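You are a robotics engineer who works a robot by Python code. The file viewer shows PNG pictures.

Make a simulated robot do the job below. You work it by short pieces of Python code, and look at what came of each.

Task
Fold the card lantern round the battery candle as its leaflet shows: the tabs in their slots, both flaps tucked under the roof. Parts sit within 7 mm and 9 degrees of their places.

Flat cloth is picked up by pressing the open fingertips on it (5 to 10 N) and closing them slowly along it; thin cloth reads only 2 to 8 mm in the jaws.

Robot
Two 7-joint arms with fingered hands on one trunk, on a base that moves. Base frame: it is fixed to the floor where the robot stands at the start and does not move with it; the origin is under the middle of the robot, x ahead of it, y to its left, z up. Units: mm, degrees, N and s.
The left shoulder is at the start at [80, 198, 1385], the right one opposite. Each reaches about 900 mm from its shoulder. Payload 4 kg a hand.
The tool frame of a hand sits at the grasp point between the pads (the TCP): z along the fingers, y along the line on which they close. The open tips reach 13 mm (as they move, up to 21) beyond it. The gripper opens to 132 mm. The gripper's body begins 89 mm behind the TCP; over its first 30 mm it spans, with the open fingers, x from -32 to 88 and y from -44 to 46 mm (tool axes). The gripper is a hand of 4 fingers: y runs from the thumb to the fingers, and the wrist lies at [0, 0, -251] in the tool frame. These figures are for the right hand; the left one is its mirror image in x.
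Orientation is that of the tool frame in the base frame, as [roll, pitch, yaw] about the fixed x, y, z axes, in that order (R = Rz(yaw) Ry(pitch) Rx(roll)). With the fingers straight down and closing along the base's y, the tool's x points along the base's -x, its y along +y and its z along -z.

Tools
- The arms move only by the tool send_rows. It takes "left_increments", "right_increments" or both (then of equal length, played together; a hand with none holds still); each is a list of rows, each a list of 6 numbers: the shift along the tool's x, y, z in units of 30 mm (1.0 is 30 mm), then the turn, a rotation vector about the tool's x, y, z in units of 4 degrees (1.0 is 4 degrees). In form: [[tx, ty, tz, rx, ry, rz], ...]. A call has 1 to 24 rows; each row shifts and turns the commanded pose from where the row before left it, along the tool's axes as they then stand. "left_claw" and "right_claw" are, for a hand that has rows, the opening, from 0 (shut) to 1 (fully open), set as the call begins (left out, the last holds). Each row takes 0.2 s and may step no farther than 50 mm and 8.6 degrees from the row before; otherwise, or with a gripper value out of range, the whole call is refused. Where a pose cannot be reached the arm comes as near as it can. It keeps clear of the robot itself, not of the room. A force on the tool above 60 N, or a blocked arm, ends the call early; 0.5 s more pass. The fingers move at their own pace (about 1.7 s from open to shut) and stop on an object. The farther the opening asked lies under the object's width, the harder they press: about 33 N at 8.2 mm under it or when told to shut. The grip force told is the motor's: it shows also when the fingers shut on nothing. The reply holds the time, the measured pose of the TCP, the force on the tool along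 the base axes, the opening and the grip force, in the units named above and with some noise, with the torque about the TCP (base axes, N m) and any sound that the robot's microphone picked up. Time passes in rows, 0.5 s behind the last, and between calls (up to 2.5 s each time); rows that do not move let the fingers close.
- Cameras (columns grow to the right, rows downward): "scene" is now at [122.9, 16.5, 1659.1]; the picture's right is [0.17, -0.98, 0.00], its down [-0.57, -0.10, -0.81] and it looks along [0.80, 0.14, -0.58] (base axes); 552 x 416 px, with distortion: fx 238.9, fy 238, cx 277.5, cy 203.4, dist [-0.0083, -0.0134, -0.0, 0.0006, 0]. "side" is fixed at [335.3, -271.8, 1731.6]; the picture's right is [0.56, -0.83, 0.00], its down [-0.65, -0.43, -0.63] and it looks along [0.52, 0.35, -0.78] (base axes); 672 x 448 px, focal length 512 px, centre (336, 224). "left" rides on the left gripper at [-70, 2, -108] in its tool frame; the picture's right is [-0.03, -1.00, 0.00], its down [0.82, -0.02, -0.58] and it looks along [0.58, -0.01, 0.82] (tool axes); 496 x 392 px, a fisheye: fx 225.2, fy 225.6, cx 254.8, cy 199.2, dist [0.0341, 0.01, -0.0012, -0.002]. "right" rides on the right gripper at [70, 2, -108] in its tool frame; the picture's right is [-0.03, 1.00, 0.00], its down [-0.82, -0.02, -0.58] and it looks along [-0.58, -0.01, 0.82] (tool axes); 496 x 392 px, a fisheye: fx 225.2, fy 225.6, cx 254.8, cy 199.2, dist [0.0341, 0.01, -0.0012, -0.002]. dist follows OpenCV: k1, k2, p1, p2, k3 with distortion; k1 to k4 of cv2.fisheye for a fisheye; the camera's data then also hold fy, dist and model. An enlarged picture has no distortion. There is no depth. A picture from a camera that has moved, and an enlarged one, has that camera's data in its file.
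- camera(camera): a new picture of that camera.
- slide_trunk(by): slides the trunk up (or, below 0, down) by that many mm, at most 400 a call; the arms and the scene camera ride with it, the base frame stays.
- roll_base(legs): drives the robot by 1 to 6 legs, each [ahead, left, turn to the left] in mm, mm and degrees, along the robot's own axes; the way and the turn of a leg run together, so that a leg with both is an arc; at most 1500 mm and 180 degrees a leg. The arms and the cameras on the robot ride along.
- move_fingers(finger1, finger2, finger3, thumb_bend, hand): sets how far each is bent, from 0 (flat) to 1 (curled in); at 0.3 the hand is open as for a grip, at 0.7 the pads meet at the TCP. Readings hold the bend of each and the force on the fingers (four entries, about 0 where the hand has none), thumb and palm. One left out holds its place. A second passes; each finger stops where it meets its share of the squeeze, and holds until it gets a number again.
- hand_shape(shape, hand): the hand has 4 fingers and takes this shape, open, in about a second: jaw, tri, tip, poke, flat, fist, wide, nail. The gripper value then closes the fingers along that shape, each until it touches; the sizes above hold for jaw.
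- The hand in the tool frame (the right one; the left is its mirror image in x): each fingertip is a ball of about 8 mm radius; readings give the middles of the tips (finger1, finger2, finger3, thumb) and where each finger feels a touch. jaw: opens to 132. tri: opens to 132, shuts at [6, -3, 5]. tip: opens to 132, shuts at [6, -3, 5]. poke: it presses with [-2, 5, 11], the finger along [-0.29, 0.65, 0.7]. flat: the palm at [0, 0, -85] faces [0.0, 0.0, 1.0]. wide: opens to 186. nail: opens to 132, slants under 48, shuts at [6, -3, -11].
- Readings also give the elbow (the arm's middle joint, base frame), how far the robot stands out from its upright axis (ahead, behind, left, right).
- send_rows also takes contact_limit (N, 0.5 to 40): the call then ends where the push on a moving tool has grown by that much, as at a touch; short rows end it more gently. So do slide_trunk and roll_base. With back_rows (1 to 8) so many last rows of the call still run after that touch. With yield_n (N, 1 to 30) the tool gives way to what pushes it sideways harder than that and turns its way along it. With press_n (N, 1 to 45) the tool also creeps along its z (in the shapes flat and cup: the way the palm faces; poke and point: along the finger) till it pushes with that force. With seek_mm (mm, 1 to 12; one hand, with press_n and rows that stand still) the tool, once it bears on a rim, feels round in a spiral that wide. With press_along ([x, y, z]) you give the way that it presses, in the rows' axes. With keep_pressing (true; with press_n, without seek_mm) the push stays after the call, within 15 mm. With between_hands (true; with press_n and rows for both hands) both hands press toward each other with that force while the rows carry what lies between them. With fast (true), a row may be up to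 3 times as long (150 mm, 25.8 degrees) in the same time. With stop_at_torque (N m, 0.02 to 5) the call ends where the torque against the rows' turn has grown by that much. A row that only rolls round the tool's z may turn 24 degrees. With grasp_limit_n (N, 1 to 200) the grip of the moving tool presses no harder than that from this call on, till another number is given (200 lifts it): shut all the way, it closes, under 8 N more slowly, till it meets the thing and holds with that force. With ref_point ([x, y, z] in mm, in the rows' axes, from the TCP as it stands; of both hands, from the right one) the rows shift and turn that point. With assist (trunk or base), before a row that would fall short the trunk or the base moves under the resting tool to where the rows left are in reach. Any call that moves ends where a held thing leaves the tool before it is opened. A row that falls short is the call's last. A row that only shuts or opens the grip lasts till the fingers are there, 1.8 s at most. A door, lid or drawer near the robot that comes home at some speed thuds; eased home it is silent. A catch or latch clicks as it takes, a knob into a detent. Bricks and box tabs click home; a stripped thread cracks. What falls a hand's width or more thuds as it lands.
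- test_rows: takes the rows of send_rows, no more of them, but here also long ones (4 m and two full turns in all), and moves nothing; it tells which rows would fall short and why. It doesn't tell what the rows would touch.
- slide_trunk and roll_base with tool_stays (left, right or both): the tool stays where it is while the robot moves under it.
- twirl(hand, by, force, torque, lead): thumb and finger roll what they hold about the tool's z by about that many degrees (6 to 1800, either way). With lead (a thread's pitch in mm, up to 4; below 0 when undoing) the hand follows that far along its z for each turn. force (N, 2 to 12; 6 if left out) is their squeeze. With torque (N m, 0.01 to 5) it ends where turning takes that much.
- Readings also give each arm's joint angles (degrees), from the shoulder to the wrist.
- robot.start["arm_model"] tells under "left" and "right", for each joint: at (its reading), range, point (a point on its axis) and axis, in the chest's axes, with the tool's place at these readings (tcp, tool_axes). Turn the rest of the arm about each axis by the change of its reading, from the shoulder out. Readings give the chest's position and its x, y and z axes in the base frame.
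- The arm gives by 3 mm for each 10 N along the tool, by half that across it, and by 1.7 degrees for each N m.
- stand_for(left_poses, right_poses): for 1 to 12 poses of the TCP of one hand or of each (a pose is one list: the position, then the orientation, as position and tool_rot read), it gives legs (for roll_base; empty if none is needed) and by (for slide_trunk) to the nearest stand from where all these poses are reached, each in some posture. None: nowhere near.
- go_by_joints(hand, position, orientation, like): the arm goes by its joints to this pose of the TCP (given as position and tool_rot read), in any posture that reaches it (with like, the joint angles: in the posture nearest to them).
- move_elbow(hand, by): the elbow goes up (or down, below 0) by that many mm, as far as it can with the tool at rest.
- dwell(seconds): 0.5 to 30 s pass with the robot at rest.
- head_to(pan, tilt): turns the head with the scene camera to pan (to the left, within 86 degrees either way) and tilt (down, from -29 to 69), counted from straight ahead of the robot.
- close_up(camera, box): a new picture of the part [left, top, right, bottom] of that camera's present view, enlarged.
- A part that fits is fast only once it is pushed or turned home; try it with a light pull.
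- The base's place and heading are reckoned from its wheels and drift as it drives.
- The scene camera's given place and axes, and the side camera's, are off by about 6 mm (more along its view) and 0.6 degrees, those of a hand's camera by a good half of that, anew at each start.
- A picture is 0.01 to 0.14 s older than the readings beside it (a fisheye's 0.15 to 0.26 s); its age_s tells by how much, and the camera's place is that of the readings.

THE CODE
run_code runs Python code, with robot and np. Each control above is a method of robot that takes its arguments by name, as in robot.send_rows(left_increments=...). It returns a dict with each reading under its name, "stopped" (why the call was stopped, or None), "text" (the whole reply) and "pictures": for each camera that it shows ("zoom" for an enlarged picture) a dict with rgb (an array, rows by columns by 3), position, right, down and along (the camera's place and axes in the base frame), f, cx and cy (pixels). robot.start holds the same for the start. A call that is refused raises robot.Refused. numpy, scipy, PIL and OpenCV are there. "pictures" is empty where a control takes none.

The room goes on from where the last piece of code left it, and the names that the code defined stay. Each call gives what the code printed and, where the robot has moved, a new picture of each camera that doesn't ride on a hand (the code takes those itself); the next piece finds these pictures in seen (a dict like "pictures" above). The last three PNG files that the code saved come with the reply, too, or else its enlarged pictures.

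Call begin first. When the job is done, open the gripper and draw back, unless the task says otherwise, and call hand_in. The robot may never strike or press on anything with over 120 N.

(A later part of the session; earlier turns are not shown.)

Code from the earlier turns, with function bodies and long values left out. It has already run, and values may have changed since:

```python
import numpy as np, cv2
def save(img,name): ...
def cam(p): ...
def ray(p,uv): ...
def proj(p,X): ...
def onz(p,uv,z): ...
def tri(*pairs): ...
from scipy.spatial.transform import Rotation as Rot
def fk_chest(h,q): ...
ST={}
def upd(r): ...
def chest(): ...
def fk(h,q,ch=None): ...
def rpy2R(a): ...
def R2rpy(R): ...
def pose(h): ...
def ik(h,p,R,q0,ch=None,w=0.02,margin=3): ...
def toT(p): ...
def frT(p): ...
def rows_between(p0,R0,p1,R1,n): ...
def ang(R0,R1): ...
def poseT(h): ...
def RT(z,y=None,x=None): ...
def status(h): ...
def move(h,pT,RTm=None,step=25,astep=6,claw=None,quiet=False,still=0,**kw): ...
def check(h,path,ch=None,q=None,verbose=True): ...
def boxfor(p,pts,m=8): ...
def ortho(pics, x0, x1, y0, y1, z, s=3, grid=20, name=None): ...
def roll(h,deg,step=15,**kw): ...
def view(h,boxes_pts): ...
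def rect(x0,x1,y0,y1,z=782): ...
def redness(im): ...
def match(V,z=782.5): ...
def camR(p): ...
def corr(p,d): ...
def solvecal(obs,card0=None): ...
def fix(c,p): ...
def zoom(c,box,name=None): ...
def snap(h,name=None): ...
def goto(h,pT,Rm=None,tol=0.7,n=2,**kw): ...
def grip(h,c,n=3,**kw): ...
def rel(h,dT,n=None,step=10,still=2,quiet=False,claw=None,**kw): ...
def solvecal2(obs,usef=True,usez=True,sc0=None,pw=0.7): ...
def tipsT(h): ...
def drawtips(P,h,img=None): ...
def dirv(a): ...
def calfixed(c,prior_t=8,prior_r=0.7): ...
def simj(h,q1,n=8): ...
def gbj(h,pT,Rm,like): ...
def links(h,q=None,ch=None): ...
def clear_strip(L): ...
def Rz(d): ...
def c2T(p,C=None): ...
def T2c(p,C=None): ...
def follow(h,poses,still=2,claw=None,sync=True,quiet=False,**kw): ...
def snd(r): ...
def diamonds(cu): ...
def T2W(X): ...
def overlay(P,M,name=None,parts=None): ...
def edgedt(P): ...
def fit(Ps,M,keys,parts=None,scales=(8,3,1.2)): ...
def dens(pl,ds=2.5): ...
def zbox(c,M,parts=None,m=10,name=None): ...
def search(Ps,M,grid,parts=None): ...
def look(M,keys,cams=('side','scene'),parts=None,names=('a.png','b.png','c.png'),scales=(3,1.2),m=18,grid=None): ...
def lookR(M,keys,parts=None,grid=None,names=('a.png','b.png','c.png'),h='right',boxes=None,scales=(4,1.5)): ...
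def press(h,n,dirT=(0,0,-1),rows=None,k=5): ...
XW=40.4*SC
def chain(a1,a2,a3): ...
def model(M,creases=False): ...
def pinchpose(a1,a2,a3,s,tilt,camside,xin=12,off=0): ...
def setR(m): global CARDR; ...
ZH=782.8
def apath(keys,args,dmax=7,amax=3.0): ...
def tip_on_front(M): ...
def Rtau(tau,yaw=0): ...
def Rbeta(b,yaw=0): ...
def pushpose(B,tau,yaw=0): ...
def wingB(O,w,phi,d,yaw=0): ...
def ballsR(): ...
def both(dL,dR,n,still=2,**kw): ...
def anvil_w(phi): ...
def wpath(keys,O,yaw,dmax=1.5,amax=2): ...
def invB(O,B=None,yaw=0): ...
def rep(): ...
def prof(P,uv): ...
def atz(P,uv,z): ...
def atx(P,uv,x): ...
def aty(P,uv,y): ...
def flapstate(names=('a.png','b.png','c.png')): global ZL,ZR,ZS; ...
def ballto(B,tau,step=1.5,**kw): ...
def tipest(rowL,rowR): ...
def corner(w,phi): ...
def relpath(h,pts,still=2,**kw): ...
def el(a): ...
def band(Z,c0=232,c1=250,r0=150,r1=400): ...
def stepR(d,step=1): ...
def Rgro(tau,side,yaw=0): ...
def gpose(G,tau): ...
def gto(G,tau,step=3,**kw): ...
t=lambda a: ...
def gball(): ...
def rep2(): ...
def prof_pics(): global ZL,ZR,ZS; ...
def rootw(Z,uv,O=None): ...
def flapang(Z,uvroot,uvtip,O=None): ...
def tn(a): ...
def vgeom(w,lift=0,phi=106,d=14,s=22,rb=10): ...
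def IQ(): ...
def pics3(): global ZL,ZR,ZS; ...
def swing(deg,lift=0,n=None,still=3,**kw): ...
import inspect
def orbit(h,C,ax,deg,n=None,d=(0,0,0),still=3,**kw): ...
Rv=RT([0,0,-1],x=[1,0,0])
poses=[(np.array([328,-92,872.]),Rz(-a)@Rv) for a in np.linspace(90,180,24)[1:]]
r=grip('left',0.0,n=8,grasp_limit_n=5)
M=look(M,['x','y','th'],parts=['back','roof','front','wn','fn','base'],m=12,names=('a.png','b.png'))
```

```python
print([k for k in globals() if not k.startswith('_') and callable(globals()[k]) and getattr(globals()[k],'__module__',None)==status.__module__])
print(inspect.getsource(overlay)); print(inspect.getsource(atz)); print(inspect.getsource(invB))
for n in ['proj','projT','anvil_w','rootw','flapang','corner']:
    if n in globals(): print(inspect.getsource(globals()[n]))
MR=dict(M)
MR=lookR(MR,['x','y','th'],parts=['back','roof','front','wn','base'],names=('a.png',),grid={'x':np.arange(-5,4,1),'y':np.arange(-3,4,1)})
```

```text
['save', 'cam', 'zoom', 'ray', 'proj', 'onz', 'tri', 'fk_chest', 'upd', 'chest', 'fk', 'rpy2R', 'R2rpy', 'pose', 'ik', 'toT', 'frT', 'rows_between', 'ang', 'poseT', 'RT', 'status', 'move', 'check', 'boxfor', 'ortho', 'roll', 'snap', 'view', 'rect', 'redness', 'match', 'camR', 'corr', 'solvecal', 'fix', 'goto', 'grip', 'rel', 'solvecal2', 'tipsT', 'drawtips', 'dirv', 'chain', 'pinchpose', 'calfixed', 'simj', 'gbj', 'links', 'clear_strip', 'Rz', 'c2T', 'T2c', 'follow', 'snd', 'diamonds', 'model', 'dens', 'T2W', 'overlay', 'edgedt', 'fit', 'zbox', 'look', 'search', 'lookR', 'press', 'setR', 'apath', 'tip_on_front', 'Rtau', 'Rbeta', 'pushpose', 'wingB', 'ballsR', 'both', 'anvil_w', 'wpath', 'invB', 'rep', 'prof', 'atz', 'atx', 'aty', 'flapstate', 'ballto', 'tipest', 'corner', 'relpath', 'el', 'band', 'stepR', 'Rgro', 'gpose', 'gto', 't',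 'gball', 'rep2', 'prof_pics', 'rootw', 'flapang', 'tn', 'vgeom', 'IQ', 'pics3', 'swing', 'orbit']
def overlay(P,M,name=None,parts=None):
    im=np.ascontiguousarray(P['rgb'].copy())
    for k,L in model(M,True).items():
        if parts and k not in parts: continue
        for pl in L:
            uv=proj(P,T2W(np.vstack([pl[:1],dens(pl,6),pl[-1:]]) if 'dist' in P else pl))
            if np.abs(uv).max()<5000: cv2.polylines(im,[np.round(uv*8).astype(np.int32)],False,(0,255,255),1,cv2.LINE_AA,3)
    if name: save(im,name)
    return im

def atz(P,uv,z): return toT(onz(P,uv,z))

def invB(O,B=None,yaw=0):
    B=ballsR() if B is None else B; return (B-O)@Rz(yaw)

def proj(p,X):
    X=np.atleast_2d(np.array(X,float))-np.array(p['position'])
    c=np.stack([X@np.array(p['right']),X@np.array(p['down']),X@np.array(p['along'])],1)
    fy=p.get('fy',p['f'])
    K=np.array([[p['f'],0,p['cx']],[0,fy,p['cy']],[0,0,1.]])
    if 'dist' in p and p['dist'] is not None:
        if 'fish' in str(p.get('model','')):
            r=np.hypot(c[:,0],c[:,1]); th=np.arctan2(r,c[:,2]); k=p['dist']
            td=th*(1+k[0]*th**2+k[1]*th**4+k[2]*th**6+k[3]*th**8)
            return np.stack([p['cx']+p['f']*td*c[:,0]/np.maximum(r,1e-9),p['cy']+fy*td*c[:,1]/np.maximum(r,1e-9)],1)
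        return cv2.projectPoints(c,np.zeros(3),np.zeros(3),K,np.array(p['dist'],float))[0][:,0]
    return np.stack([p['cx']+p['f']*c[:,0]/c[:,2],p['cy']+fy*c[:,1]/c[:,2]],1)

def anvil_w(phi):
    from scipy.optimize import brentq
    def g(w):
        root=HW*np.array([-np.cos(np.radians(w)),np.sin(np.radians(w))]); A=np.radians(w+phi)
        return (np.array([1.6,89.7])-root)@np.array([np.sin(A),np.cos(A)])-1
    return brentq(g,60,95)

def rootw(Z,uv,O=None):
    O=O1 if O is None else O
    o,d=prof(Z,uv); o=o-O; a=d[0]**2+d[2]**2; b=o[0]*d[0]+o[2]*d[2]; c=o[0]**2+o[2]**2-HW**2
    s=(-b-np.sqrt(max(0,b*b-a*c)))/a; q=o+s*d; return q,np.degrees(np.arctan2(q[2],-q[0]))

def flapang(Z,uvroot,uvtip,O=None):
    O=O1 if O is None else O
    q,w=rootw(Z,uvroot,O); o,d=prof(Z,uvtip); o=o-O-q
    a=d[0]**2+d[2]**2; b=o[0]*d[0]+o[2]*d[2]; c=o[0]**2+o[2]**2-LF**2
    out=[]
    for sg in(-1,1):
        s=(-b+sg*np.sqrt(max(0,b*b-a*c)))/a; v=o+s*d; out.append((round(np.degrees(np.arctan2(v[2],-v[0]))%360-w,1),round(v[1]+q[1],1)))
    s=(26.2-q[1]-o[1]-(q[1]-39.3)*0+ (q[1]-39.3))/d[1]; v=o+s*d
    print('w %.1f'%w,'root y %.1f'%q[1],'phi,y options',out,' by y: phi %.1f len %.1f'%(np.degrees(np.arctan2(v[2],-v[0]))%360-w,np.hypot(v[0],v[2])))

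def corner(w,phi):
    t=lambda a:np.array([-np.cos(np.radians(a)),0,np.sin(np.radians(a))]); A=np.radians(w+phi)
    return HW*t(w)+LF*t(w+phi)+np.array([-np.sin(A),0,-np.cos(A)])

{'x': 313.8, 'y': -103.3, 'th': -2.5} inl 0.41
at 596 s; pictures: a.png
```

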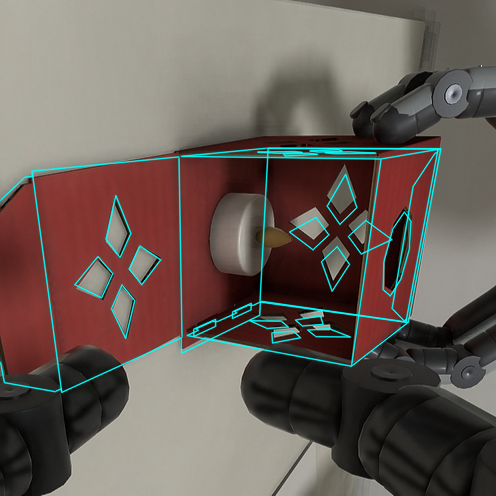

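```python
def candle_overlay(Z,Mm,name,r=19,hs=(0,16)):
    im=overlay(Z,Mm,None,parts=['back','roof','front','base'])
    a=np.linspace(0,2*np.pi,60)
    for h in hs:
        pl=np.stack([Mm['x']+r*np.cos(a),Mm['y']+r*np.sin(a),0*a+ZH+1+Mm.get('dz',0)+h],1)
        uv=proj(Z,T2W(pl)); cv2.polylines(im,[np.round(uv*8).astype(np.int32)],False,(255,255,0),1,cv2.LINE_AA,3)
    uv=proj(Z,T2W(np.array([[Mm['x'],Mm['y'],ZH+Mm.get('dz',0)+h] for h in (17,40)]))); cv2.polylines(im,[np.round(uv*8).astype(np.int32)],False,(0,255,0),1,cv2.LINE_AA,3)
    save(im,name)
ZR=zbox('right',M,parts=['back','roof','front','base'],m=14)
MR=search([ZR],dict(M),{'x':M['x']+np.arange(-8,4,1.5),'y':M['y']+np.arange(-3,5,1.),'dz':np.arange(-4,5,1.)},['back','roof','front'])
MR=fit([ZR],MR,['x','y','th','dz'],['back','roof','front','wn','base'],(3,1.2))
candle_overlay(ZR,MR,'a.png')
Zs=zbox('side',M,parts=['back','roof','front','base'],m=8)
Ms=fit([Zs],dict(M),['x','y','th'],['back','roof','front','wn','base'],(3,1.2))
candle_overlay(Zs,Ms,'b.png'); print(ZH)
```

```text
{'x': 320.5, 'y': -104.2, 'th': -3.9, 'dz': -1.5} inl 0.26
{'x': 320.3, 'y': -102.5, 'th': -1.1} inl 0.34
782.8
at 596 s; pictures: a.png, b.png
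```

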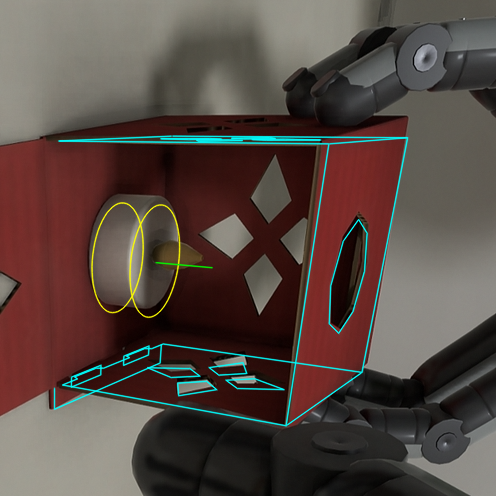

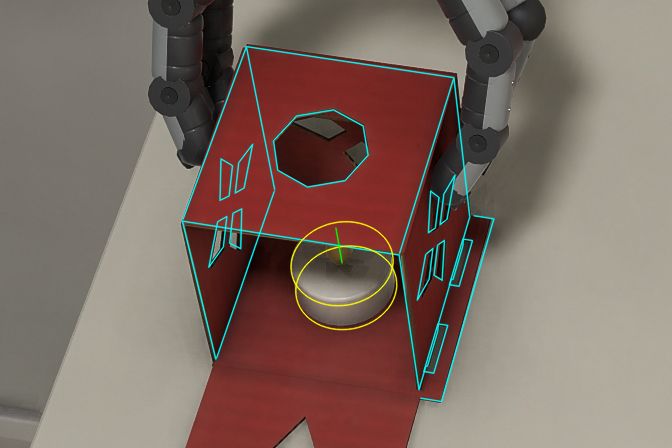

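```python
import linecache
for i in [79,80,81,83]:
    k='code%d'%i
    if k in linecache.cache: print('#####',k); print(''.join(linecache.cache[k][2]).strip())
print(ST['right_joint angles'],toT(ST['chest position']))
```

```text
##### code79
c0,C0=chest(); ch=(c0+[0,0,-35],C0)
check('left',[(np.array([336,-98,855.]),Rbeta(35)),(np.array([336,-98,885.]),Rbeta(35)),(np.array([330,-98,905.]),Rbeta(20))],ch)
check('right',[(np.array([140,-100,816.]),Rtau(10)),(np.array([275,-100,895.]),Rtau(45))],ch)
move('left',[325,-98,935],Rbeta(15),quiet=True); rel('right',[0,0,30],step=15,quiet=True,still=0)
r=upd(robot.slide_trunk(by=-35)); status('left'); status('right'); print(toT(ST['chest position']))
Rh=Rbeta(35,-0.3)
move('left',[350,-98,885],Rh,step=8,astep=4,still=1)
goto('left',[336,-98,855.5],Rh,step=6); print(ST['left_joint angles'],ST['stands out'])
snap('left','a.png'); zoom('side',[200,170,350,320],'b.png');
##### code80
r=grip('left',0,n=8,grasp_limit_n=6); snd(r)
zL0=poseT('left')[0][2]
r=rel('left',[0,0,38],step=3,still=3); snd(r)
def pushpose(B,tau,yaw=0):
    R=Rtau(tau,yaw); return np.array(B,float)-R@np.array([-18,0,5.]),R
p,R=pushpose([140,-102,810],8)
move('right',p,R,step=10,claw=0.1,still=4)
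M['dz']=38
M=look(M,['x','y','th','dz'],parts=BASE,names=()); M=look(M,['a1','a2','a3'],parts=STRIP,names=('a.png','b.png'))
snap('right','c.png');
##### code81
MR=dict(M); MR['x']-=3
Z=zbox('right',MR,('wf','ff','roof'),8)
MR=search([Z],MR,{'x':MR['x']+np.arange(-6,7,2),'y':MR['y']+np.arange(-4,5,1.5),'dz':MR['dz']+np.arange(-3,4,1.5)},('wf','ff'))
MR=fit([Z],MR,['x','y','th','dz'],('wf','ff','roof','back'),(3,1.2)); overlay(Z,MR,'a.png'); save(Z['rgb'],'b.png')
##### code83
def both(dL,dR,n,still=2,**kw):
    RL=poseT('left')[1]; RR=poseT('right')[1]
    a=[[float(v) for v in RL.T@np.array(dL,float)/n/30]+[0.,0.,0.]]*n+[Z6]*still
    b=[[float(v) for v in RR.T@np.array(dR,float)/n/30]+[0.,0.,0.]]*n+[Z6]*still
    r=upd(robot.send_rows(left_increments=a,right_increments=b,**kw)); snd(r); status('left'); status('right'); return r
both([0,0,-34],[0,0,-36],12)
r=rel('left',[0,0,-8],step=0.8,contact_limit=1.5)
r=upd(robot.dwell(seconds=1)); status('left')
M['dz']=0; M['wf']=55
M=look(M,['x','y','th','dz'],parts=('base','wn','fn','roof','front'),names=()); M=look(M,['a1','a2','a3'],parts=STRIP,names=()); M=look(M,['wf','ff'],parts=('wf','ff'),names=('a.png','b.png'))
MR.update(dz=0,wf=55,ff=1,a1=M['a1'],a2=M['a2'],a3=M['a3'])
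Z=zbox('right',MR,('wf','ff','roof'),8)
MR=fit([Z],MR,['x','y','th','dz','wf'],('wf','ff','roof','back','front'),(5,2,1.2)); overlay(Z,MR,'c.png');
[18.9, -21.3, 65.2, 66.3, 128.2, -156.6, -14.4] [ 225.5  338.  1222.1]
at 596 s; pictures: none, as the robot has not moved
```

```python
check('right',[pushpose([120,-100,860],20),pushpose([140,-100,805],10),pushpose([170,-100,805],10)])
zL0=poseT('left')[0][2]
r=rel('left',[0,0,38],step=3,still=3); snd(r)
r=move('right',(105,-100,885),Rtau(22),step=10,astep=7,claw=0.1,still=0); snd(r)
p,R=pushpose([135,-100,812],10)
r=move('right',p,R,step=8,astep=3,still=4,contact_limit=4); snd(r); print(ST['right_joint angles'],ballsR())
M['dz']=38
M=look(M,['x','y','th','dz'],parts=['back','roof','front','wn','fn','base'],names=('a.png','b.png'),grid={'dz':[-3,-1.5,0,1.5]})
snap('right','c.png');
```

```text
[ 121. -100.  879.] err 0.0 [  21.  -25.   75.   42.  126. -144.   51.] elbow [ -2. 185. 990.] wrist [-115. -100.  965.]
[ 138. -100.  824.] err 0.0 [  21.  -17.   60.   35.  128. -138.   37.] elbow [ -6. 173. 964.] wrist [-109. -100.  867.]
[ 168. -100.  824.] err 0.0 [  16.  -19.   60.   38.  124. -131.   34.] elbow [  4. 181. 960.] wrist [ -79. -100.  867.]
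left T [ 335.5 -100.1  895.3] x [-0.82, 0.01, 0.57] y [0.02, 1.0, 0.01] z [-0.57, 0.02, -0.82] F [ 0.5  0.6 -0.3] w 78.8 ff 5.2 stop None
right T [104.2 -98.6 885.3] x [0.37, 0.0, 0.93] y [0.01, -1.0, 0.0] z [0.93, 0.01, -0.37] F [0.5 0.9 0.7] w 12.7 ff 0.1 stop None
right T [ 134.7 -100.   833.3] x [0.17, -0.0, 0.99] y [-0.01, -1.0, -0.0] z [0.99, -0.01, -0.17] F [-0.   0.1 -1.2] w 12.7 ff 0.0 stop None
[21.2, -18.8, 67.7, 28.2, 127.8, -138.3, 35.6] [136.7 -99.5 814.5]
{'x': 318.9, 'y': -102.1, 'th': -0.7, 'dz': 39.0} inl 0.47
at 606 s; pictures: scene, side, a.png, b.png, c.png
```

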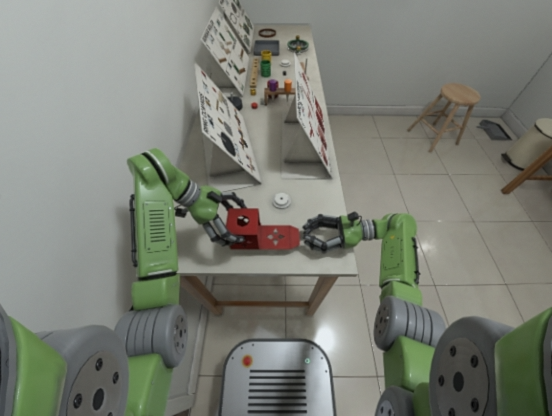

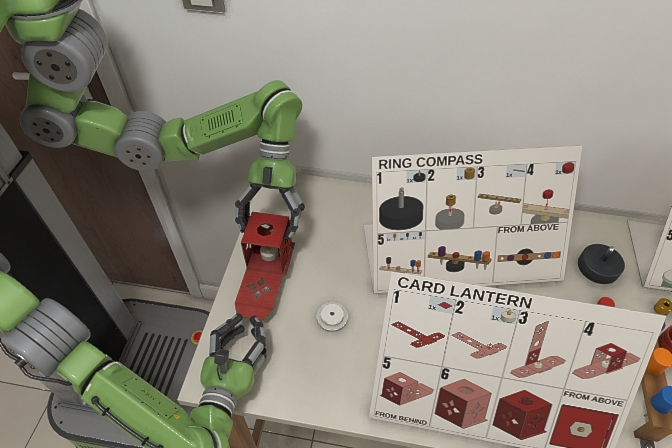

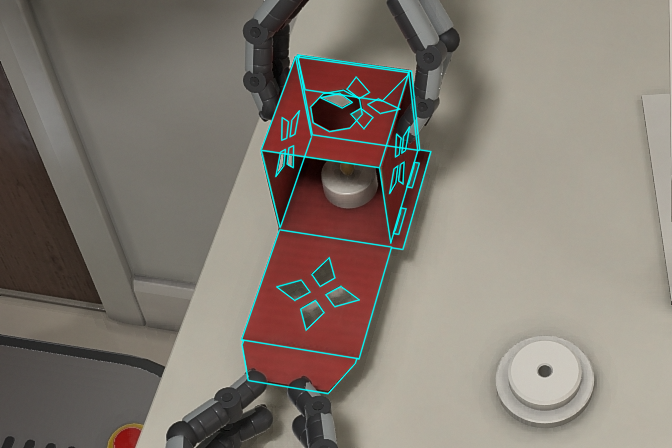

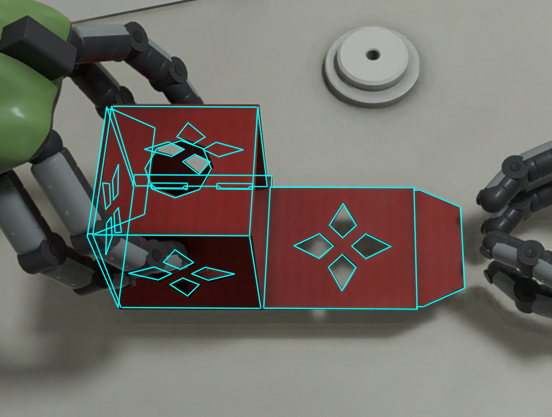

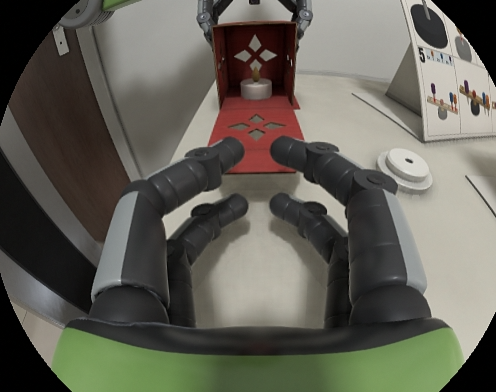

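```python
MR=dict(M); MR['x']-=3
Z=zbox('right',MR,('wn','fn','roof'),8)
MR=search([Z],MR,{'x':MR['x']+np.arange(-6,7,2),'y':MR['y']+np.arange(-4,5,1.5),'dz':MR['dz']+np.arange(-4.5,4,1.5)},('wn','fn'))
MR=fit([Z],MR,['x','y','th','dz'],('wn','fn','roof','back','front'),(3,1.2)); overlay(Z,MR,'a.png'); save(Z['rgb'],'b.png')
print(np.array([MR['x'],MR['y'],ZH+MR['dz']])+Rz(MR['th'])@[-XW,0,0])
```

```text
{'x': 315.0, 'y': -102.8, 'th': -0.7, 'dz': 37.8} inl 0.55
[ 273.8 -102.3  820.6]
at 606 s; pictures: a.png, b.png
```

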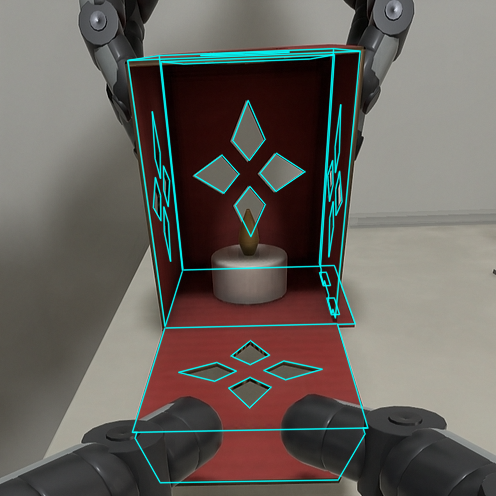

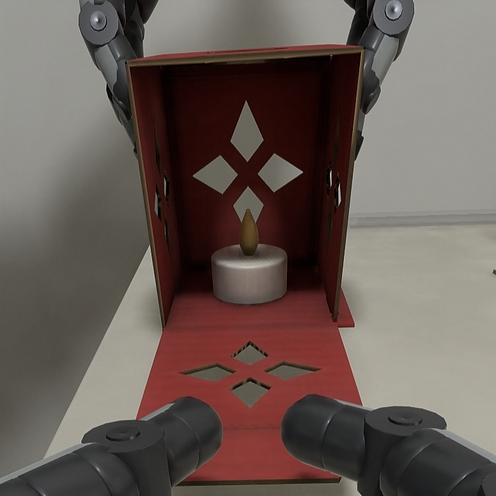

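```python
yaw=-0.7
O1=np.array([275.3,-101.5,820.3])
p,R=pushpose([138,-100,806],10,yaw); r=move('right',p,R,step=3,still=2,contact_limit=3,quiet=True); snd(r); print(ballsR())
p,R=pushpose([170,-100.2,807],10,yaw); r=move('right',p,R,step=4,still=2,contact_limit=3); snd(r); print(ballsR())
snap('right','a.png')
if not r['stopped']:
    follow('right',[pushpose(wingB(O1,w,0,18,yaw),10+w*0.1,yaw) for w in np.arange(0,56,2.5)],still=3); print(ballsR()); status('left')
    M['wn']=55; M=look(M,['wn','fn'],parts=('wn','fn'),names=('b.png',),grid={'wn':[-6,-3,0,3]}); zoom('scene',[190,170,350,290],'c.png');
```

```text
[ 137.9 -100.1  804.2]
right T [ 169.  -100.9  823.4] x [0.18, -0.01, 0.98] y [-0.01, -1.0, -0.0] z [0.98, -0.01, -0.18] F [-0.1 -0.2  0.1] w 12.7 ff 0.1 stop None
[ 170.8 -100.3  804.6]
right T [206.6 -99.1 921.8] x [0.26, 0.0, 0.97] y [-0.01, -1.0, 0.0] z [0.97, -0.01, -0.26] F [-0.2  0.7  0.5] w 12.9 ff 0.0 stop None
[206.5 -98.5 903.1]
left T [ 335.7 -100.4  895.2] x [-0.82, 0.01, 0.57] y [0.02, 1.0, 0.01] z [-0.57, 0.01, -0.82] F [-0.2 -0.5  0.5] w 78.8 ff 5.5 stop None
{'wn': 55.6, 'fn': 4.7} inl 0.52
at 615 s; pictures: scene, side, a.png, b.png, c.png
```

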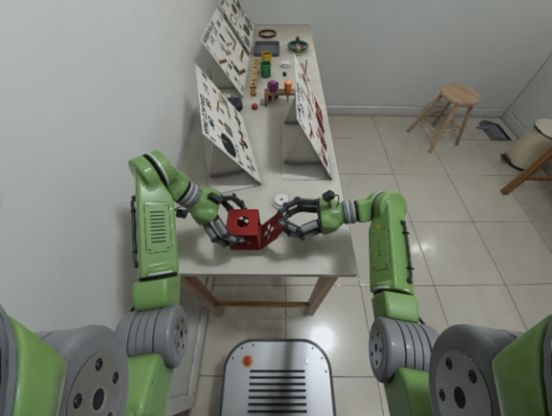

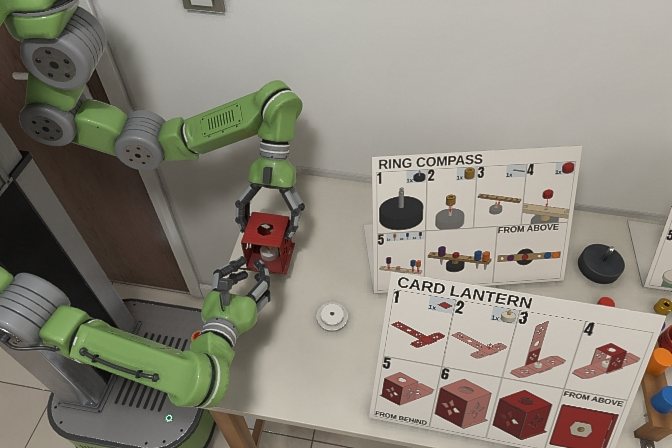

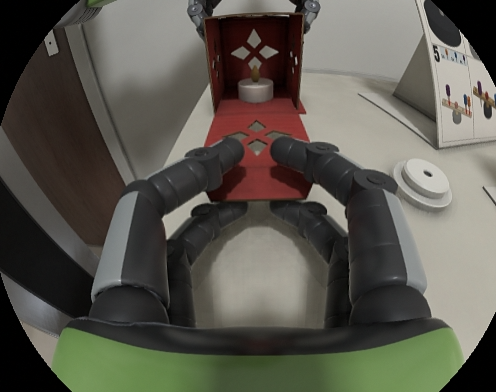

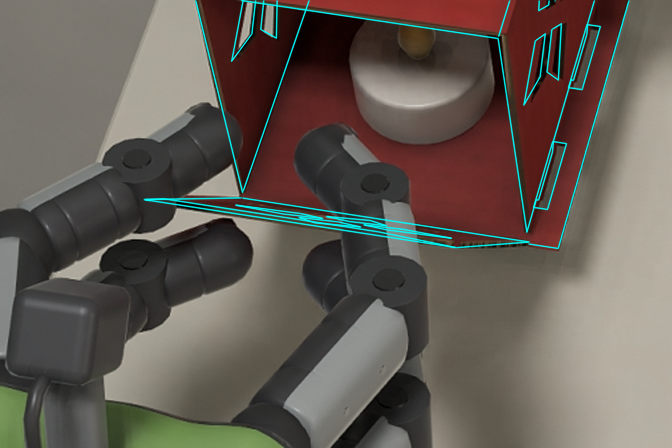

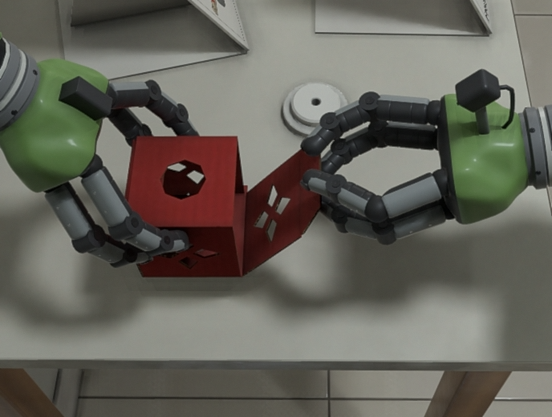

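```python
both([0,0,-34],[0,0,-38],12)
r=rel('left',[0,0,-8],step=0.8,contact_limit=1.5); snd(r)
r=upd(robot.dwell(seconds=1)); snd(r); status('left')
M['dz']=0; M['wn']=55
M=look(M,['x','y','th','dz'],parts=('base','back','roof','front'),names=()); M=look(M,['wn','fn'],parts=('wn','fn'),names=('a.png','b.png'))
MR.update(dz=-1,wn=55,fn=3)
Z=zbox('right',MR,('wn','fn','roof'),8)
MR=fit([Z],MR,['x','y','th','dz','wn'],('wn','fn','roof','back','front'),(5,2,1.2)); overlay(Z,MR,'c.png'); print(ballsR(),tipsT('left'))
```

```text
left T [ 336.  -100.3  860.7] x [-0.82, 0.01, 0.57] y [0.02, 1.0, 0.01] z [-0.57, 0.01, -0.82] F [0.  0.  0.9] w 78.8 ff 5.3 stop None
right T [206.9 -98.5 882.9] x [0.26, -0.0, 0.96] y [-0.02, -1.0, 0.0] z [0.96, -0.02, -0.26] F [-0.2 -0.9 -0.5] w 12.8 ff 0.0 stop None
left T [337.1 -99.8 855. ] x [-0.82, 0.01, 0.57] y [0.02, 1.0, 0.01] z [-0.57, 0.01, -0.82] F [0.9 0.3 1.4] w 78.8 ff 4.9 stop stopped in row 8 (left hand): the force on the tool changed by as much as was asked; the commanded pose now lies on the row's line, as far along as the tool got
left T [337.1 -99.8 855. ] x [-0.82, 0.01, 0.57] y [0.02, 1.0, 0.01] z [-0.57, 0.01, -0.82] F [-0.5  0.2  2.2] w 78.8 ff 5.7 stop None
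{'x': 319.9, 'y': -103.2, 'th': -0.9, 'dz': 0.4} inl 0.28
{'wn': 55.2, 'fn': 3.8} inl 0.53
{'x': 315.4, 'y': -102.9, 'th': -0.1, 'dz': 0.2, 'wn': 54.1} inl 0.31
[206.6 -97.7 864.1] [[ 349.3  -53.   840.2]
 [ 319.5  -53.3  860.8]
 [ 318.8 -146.3  860.9]
 [ 349.1 -147.3  839.7]]
at 621 s; pictures: scene, side, a.png, b.png, c.png
```

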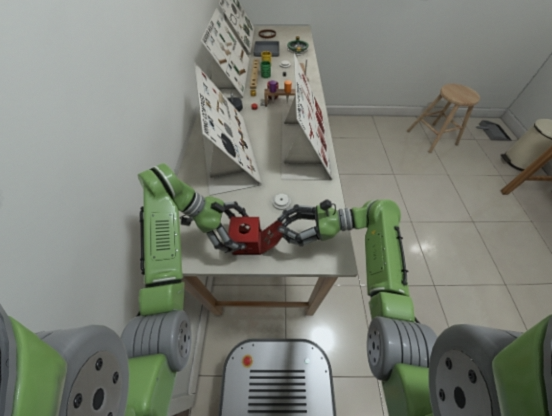

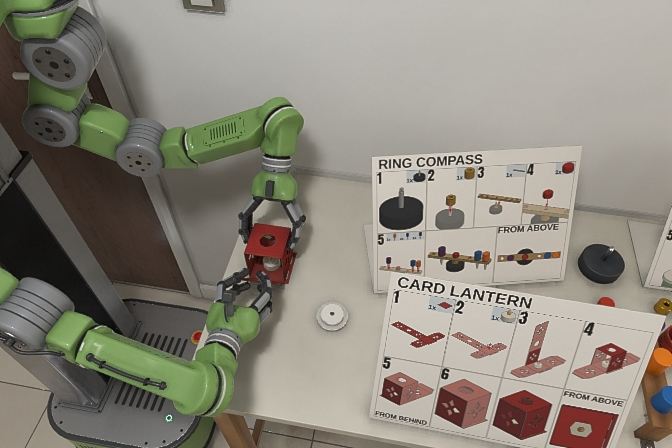

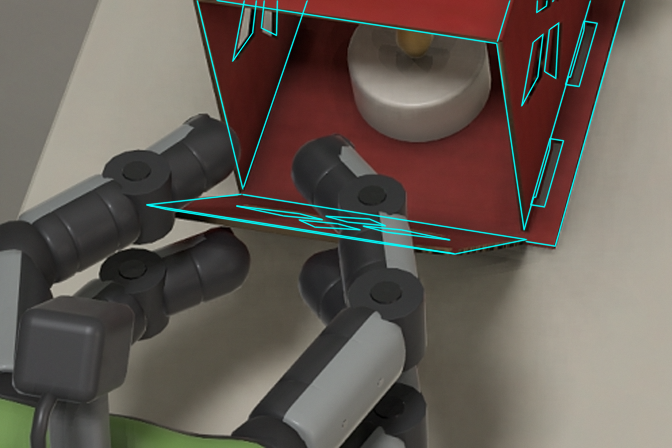

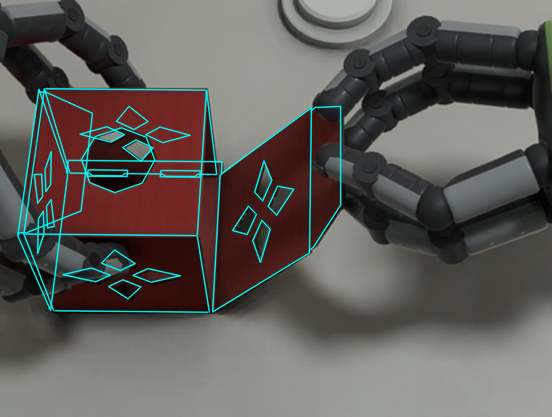

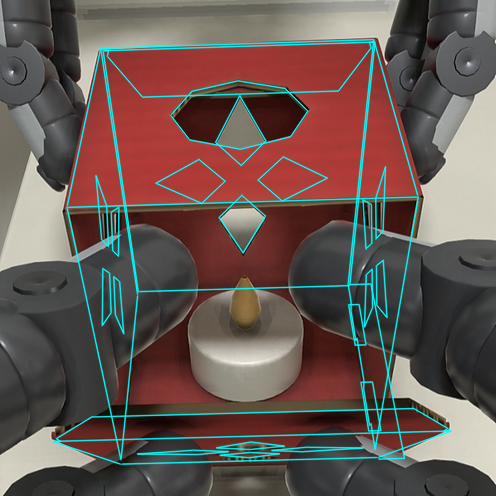

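```python
O1=np.array([276.5,-100.0,781.5]); yaw=-0.6
r=follow('right',[pushpose(wingB(O1,55+s*32,0,18+4.5*s,yaw),15.5+4.5*s,yaw) for s in np.linspace(0,1,14)],still=3,contact_limit=6); print(ballsR()-O1,ST['right_finger forces']); status('left')
r=upd(robot.move_fingers(finger1=0.52,thumb_bend=0.52,hand='right')); snd(r); print(ST['right_fingertips'])
rep()
M['wn']=87; M=look(M,['wn','fn'],parts=('wn','fn'),names=('a.png',)); zoom('scene',[205,190,315,275],'b.png'); zoom('right',[190,120,330,260],'c.png');
```

```text
right T [ 260.1 -100.2  910.7] x [0.34, -0.0, 0.94] y [-0.01, -1.0, -0.0] z [0.94, -0.01, -0.34] F [-0.4 -0.1 -0.4] w 12.8 ff 0.0 stop None
[-18.2   0.5 110.6] [0.1, 0.1, 0.3, 0.0, 0.0, 0.1]
left T [337.2 -99.7 855. ] x [-0.82, 0.01, 0.57] y [0.02, 1.0, 0.01] z [-0.57, 0.01, -0.82] F [-1.2 -0.7  1.2] w 78.8 ff 4.2 stop None
[[18.6, 24.8, 5.9], [-18.3, 13.4, 4.8], [-17.9, -14.8, 4.6], [18.0, -35.0, 4.7]]
ball [-18.2   0.3 110.6] ff [0.1, 0.0, 0.2, 0.0, 0.0, 0.0] FR [-0.4  1.2  0. ] FL [-0.5 -0.4  0.7] L [337.2 -99.8 855. ]
{'wn': 87.2, 'fn': 3.2} inl 0.34
at 626 s; pictures: scene, side, a.png, b.png, c.png
```

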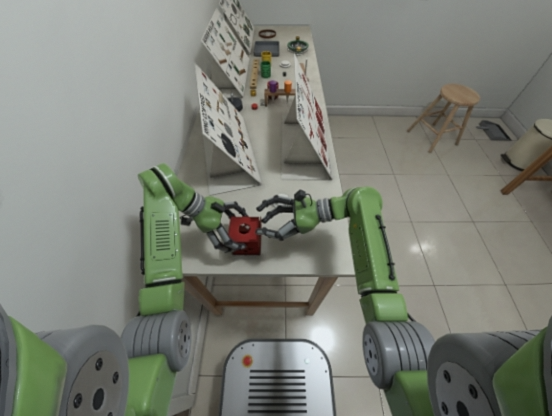

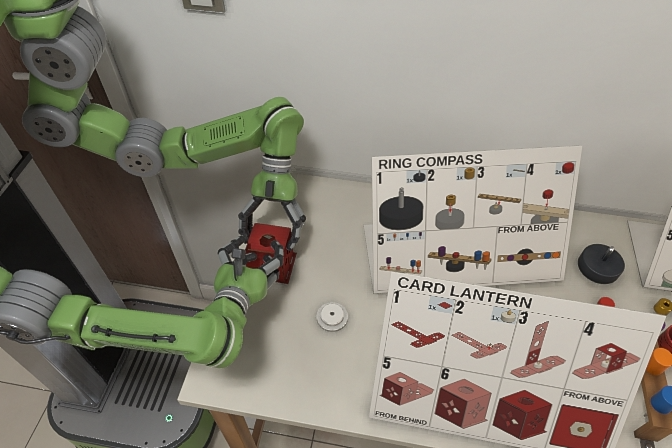

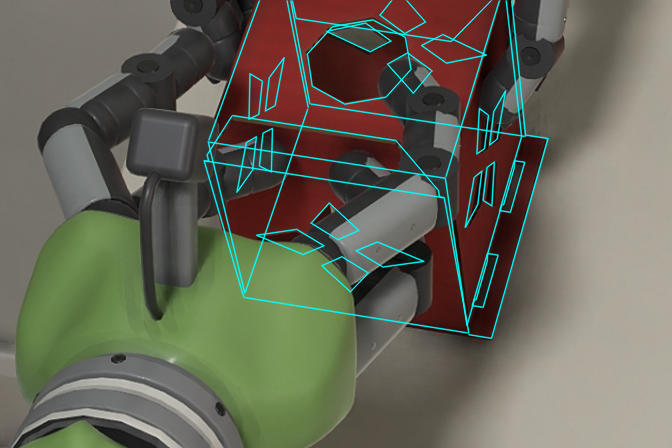

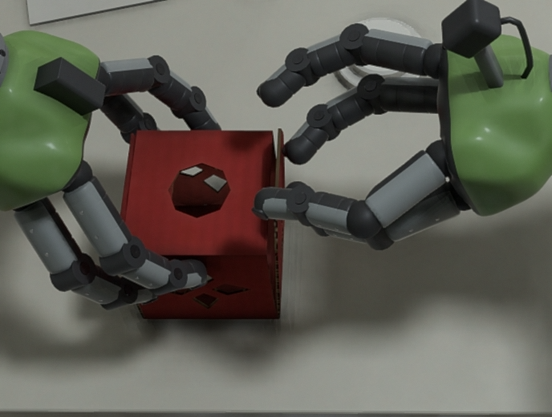

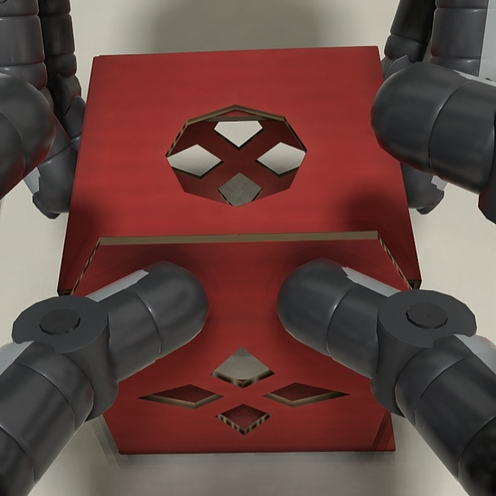

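```python
follow('right',wpath([(87,0,22.5,20),(90,5,22,21),(89.2,30,20.5,28)],O1,yaw),still=2,contact_limit=7); rep(); print('wanted',wingB([0,0,0],89.2,30,20.5))
follow('right',wpath([(89.2,30,20.5,28),(88.3,46,19.5,32)],O1,yaw,dmax=1),still=2,contact_limit=6); rep(); print('wanted',wingB([0,0,0],88.3,46,19.5))
ZS=zoom('scene',[225,205,295,260],'a.png'); ZR=zoom('right',[190,120,330,260],'b.png'); ZL=zoom('left',[170,160,340,290],'c.png');
```

```text
>> heard: click, click
right T [ 281.8 -102.   909.9] x [0.47, -0.0, 0.88] y [-0.01, -1.0, 0.01] z [0.88, -0.01, -0.47] F [-1.6  0.2  0.7] w 59.5 ff 1.2 stop stopped in row 13 (right hand): the force on the tool changed by as much as was asked; the commanded pose now lies on the row's line, as far along as the tool got
ball [  0.8  -1.4 110.1] ff [0.0, 1.1, 1.0, 0.0, 0.1, 0.0] FR [-1.3  0.3  1.6] FL [ 2.1 -0.3 -0.3] L [ 338.9 -100.4  855.1]
wanted [  0.9   0.  109. ]
right T [281.4 -98.7 908.3] x [0.48, 0.0, 0.88] y [-0.01, -1.0, 0.0] z [0.88, -0.01, -0.48] F [-2.3  1.   0.7] w 59.4 ff 0.9 stop stopped in row 3 (right hand): the held thing left the tool; the commanded pose is now the measured one
ball [  0.3   1.7 108.6] ff [0.0, 1.4, 0.2, 0.0, 0.0, 0.0] FR [-1.   0.7 -0.3] FL [ 1.1 -0.  -1.2] L [339.8 -99.8 855.3]
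wanted [  4.6   0.  106.9]
at 632 s; pictures: scene, side, a.png, b.png, c.png
```

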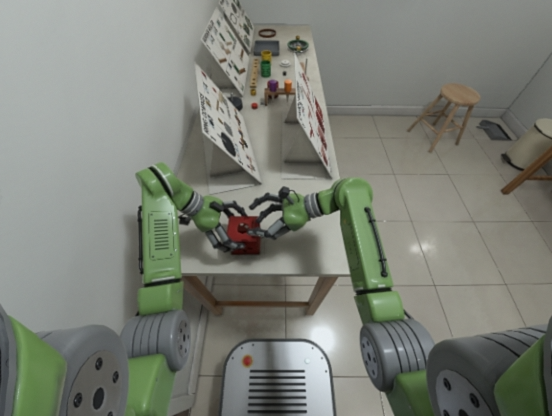

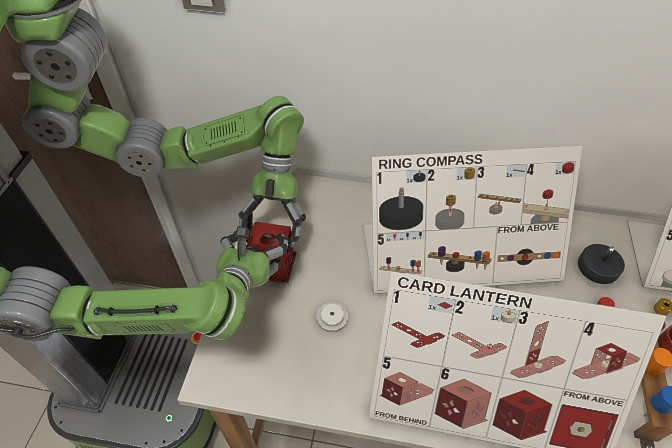

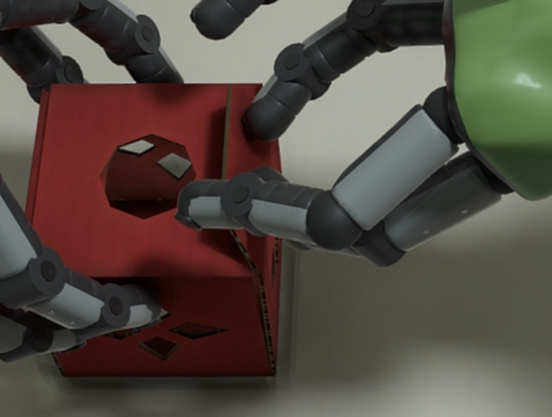

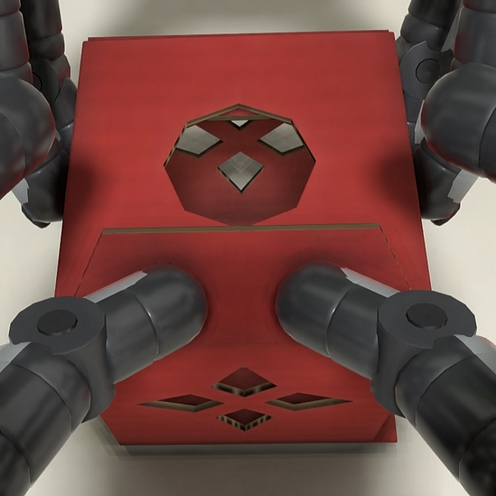

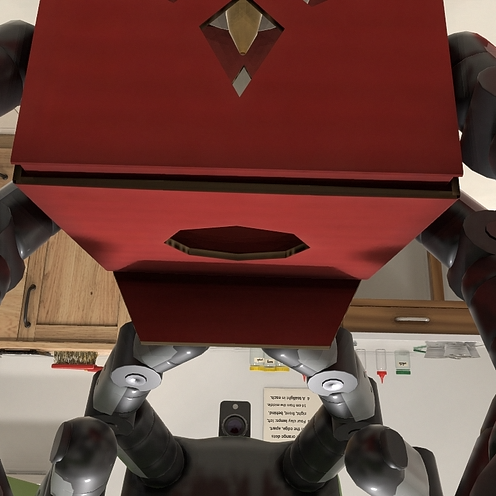

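```python
model0=model
def model(M,creases=False):
    out=model0(M,creases)
    if M.get('pt',0) or M.get('rl',0):
        c=np.array([M['x'],M['y'],ZH+M.get('dz',0)]); Q=Rot.from_euler('xy',[M.get('rl',0),M.get('pt',0)],degrees=True).as_matrix()
        out={k:[(pl-c)@Q.T+c for pl in v] for k,v in out.items()}
    return out
M.update(pt=2,rl=0,dz=1.5,wn=89,fn=28)
M=look(M,['x','y','th','dz','pt'],parts=('base','back','roof','front'),names=(),grid={'pt':np.arange(-2,7,1.),'x':np.arange(-4,5,2.),'dz':np.arange(-1,3,1.)})
M=look(M,['wn','fn'],parts=('wn','fn'),names=('a.png','b.png'),grid={'fn':np.arange(-10,15,4)})
print(tipsT('left'),ST['left_finger forces'])
```

```text
{'x': 318.5, 'y': -103.1, 'th': -0.3, 'dz': 3.5, 'pt': 4.4} inl 0.19
{'wn': 88.6, 'fn': 15.9} inl 0.20
[[ 352.1  -53.   840.5]
 [ 323.4  -52.4  861.8]
 [ 321.5 -146.3  861.2]
 [ 351.8 -147.3  840. ]] [3.9, 4.3, 4.8, 0.0, 3.4, 0.0]
at 632 s; pictures: a.png, b.png
```

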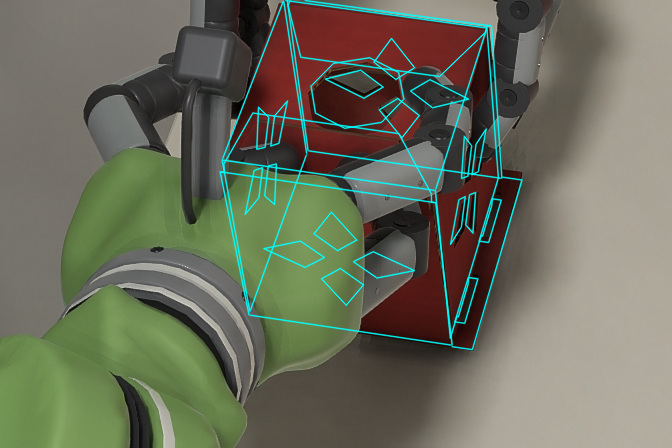

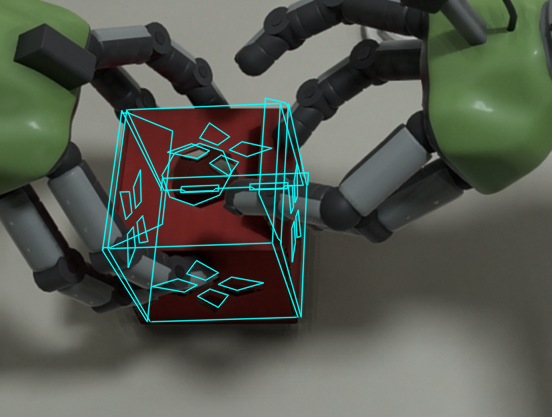

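```python
r=rel('right',[-28,0,0],step=2,still=1); snd(r); rep()
r=orbit('left',(360,-100,781.5),(0,1,0),-3.0,contact_limit=3); 
r=grip('left',0.66,n=4); snd(r)
r=grip('left',0.76,n=2); snd(r)
M.update(pt=0,dz=0,wn=72,fn=15,x=319)
M=look(M,['x','y','th'],parts=('base','back','roof','front'),names=(),grid={'x':np.arange(-6,7,2.)})
M=look(M,['wn','fn'],parts=('wn','fn'),names=('a.png','b.png'),grid={'wn':np.arange(-8,9,2),'fn':np.arange(-12,15,4)})
ZR=zoom('right',[190,100,330,260],'c.png')
```

```text
right T [252.  -99.9 907.7] x [0.48, 0.0, 0.88] y [-0.0, -1.0, 0.0] z [0.88, -0.01, -0.48] F [-0.6 -0.3  0.1] w 59.5 ff 0.0 stop None
ball [-29.    0.5 108.1] ff [0.0, 0.2, 0.1, 0.0, 0.0, 0.1] FR [-0.   0.1  0.1] FL [-0.1  0.  -0.4] L [339.7 -99.8 855.3]
left T [ 335.7 -101.1  855.3] x [-0.85, 0.01, 0.53] y [0.02, 1.0, 0.01] z [-0.53, 0.02, -0.85] F [1.1 0.4 0.5] w 78.7 ff 4.8 stop None
left T [335.5 -99.8 854.8] x [-0.85, 0.01, 0.53] y [0.02, 1.0, 0.01] z [-0.53, 0.02, -0.85] F [0.  0.1 0.5] w 86.5 ff 0.0 stop None
[0.0, 0.0, 0.0, 0.0, 0.1, 0.0] [[-17.4, 52.0, 4.5], [18.1, 51.2, 5.3], [17.7, -51.2, 4.8], [-18.8, -51.4, 4.8]]
left T [335.5 -99.9 854.8] x [-0.85, 0.01, 0.53] y [0.02, 1.0, 0.01] z [-0.53, 0.02, -0.85] F [ 0.9  0.9 -0.5] w 98.2 ff 0.1 stop None
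[0.0, 0.1, 0.1, 0.1, 0.0, 0.0] [[-18.0, 57.5, 5.1], [17.9, 58.3, 6.7], [18.2, -57.6, 4.5], [-19.4, -57.9, 4.7]]
{'x': 319.0, 'y': -101.8, 'th': -0.4} inl 0.23
{'wn': 79.4, 'fn': 10.6} inl 0.37
at 640 s; pictures: scene, side, a.png, b.png, c.png
```

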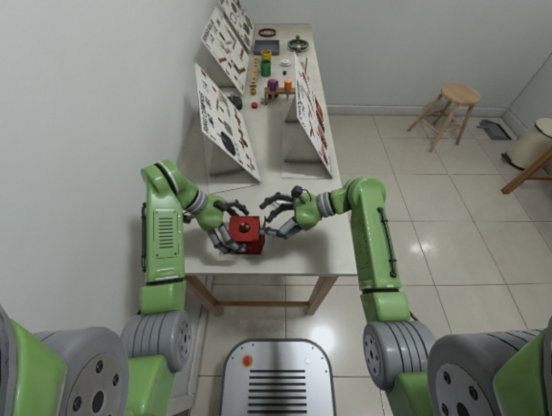

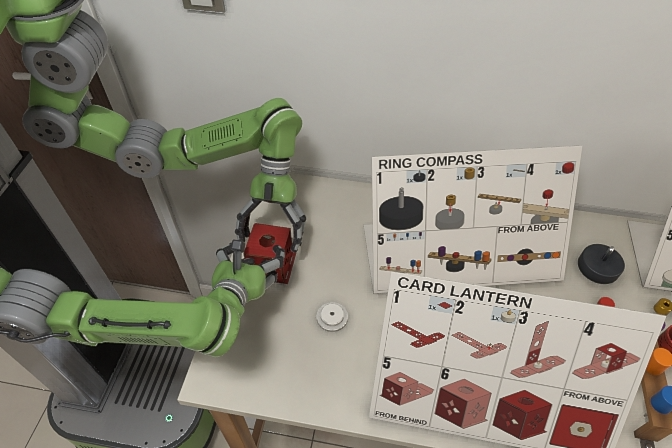

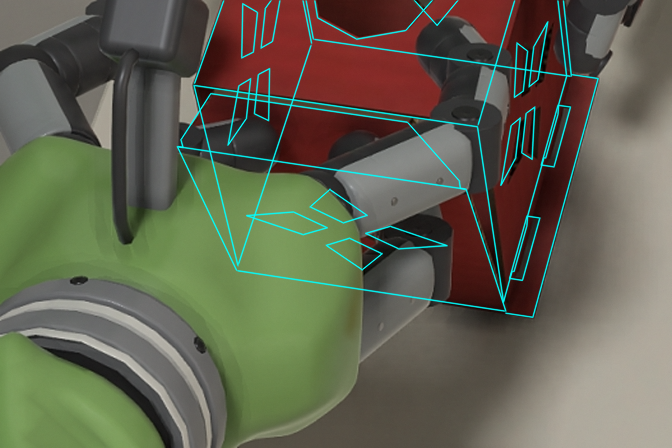

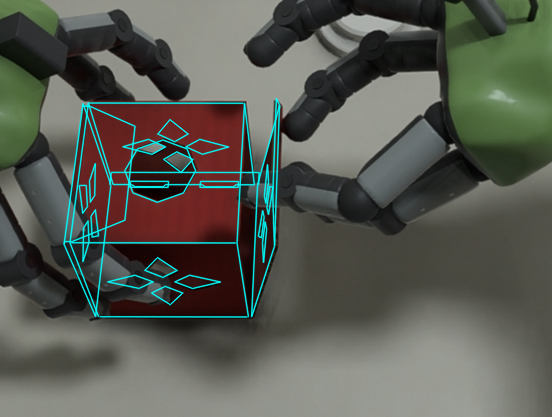

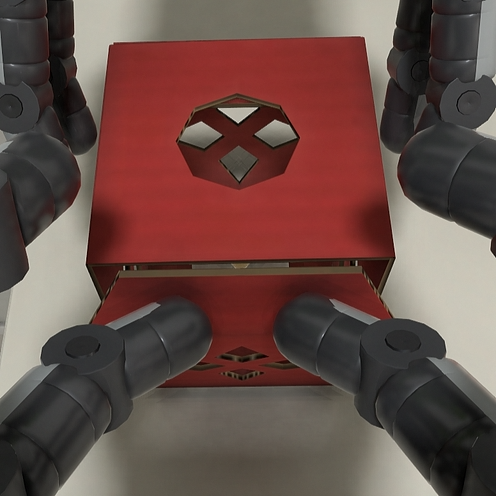

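```python
r=goto('left',(336.5,-99.8,855.5),Rbeta(35,-0.6),step=3,astep=2); snd(r)
r=grip('left',0.68,n=2,grasp_limit_n=6); snd(r)
r=grip('left',0.0,n=8,grasp_limit_n=6); snd(r)
r=ballto([-60,0,100],30,step=3); snd(r)
r=ballto([-95,0,100],30,step=4); snd(r)
r=ballto([-105,0,135],42,step=6,still=4); snd(r); rep()
M.update(wn=57,fn=10)
M=look(M,['x','y','th'],parts=('base','back','roof','front'),names=())
M=look(M,['wn','fn'],parts=('wn','fn'),names=('a.png','b.png'),grid={'wn':np.arange(-8,11,2),'fn':np.arange(-12,15,4)})
ZR=zoom('right',[180,90,340,270],'c.png')
```

```text
left T [336.  -99.  854.3] x [-0.82, 0.01, 0.58] y [0.01, 1.0, -0.0] z [-0.58, 0.01, -0.82] F [-0.1  0.3 -0.6] w 98.2 ff 0.0 stop None
left T [336.1 -99.  854.3] x [-0.82, 0.01, 0.58] y [0.01, 1.0, -0.0] z [-0.58, 0.01, -0.82] F [-0.5 -0.6  0.3] w 88.4 ff 0.0 stop None
[0.0, 0.1, 0.0, 0.1, 0.1, 0.0] [[-18.0, 53.1, 4.5], [17.8, 52.8, 5.1], [17.9, -52.6, 4.6], [-18.8, -53.6, 5.3]]
left T [336.1 -99.  854.3] x [-0.82, 0.01, 0.58] y [0.01, 1.0, -0.0] z [-0.58, 0.01, -0.82] F [-0.6  0.3 -0.2] w 78.1 ff 6.0 stop None
[4.4, 4.6, 5.8, 0.1, 3.2, 0.0] [[-17.7, 45.3, 4.2], [18.6, 46.4, 5.4], [17.6, -47.5, 5.3], [-18.7, -46.6, 5.8]]
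ball [-105.3    1.1  134.7] ff [0.1, 0.1, 0.0, 0.0, 0.0, 0.0] FR [-0.5 -0.1 -0.3] FL [-0.5  0.6 -0.5] L [336.1 -99.  854.3]
{'x': 320.1, 'y': -101.6, 'th': -0.6} inl 0.27
{'wn': 65.6, 'fn': 16.6} inl 0.63
at 654 s; pictures: scene, side, a.png, b.png, c.png
```

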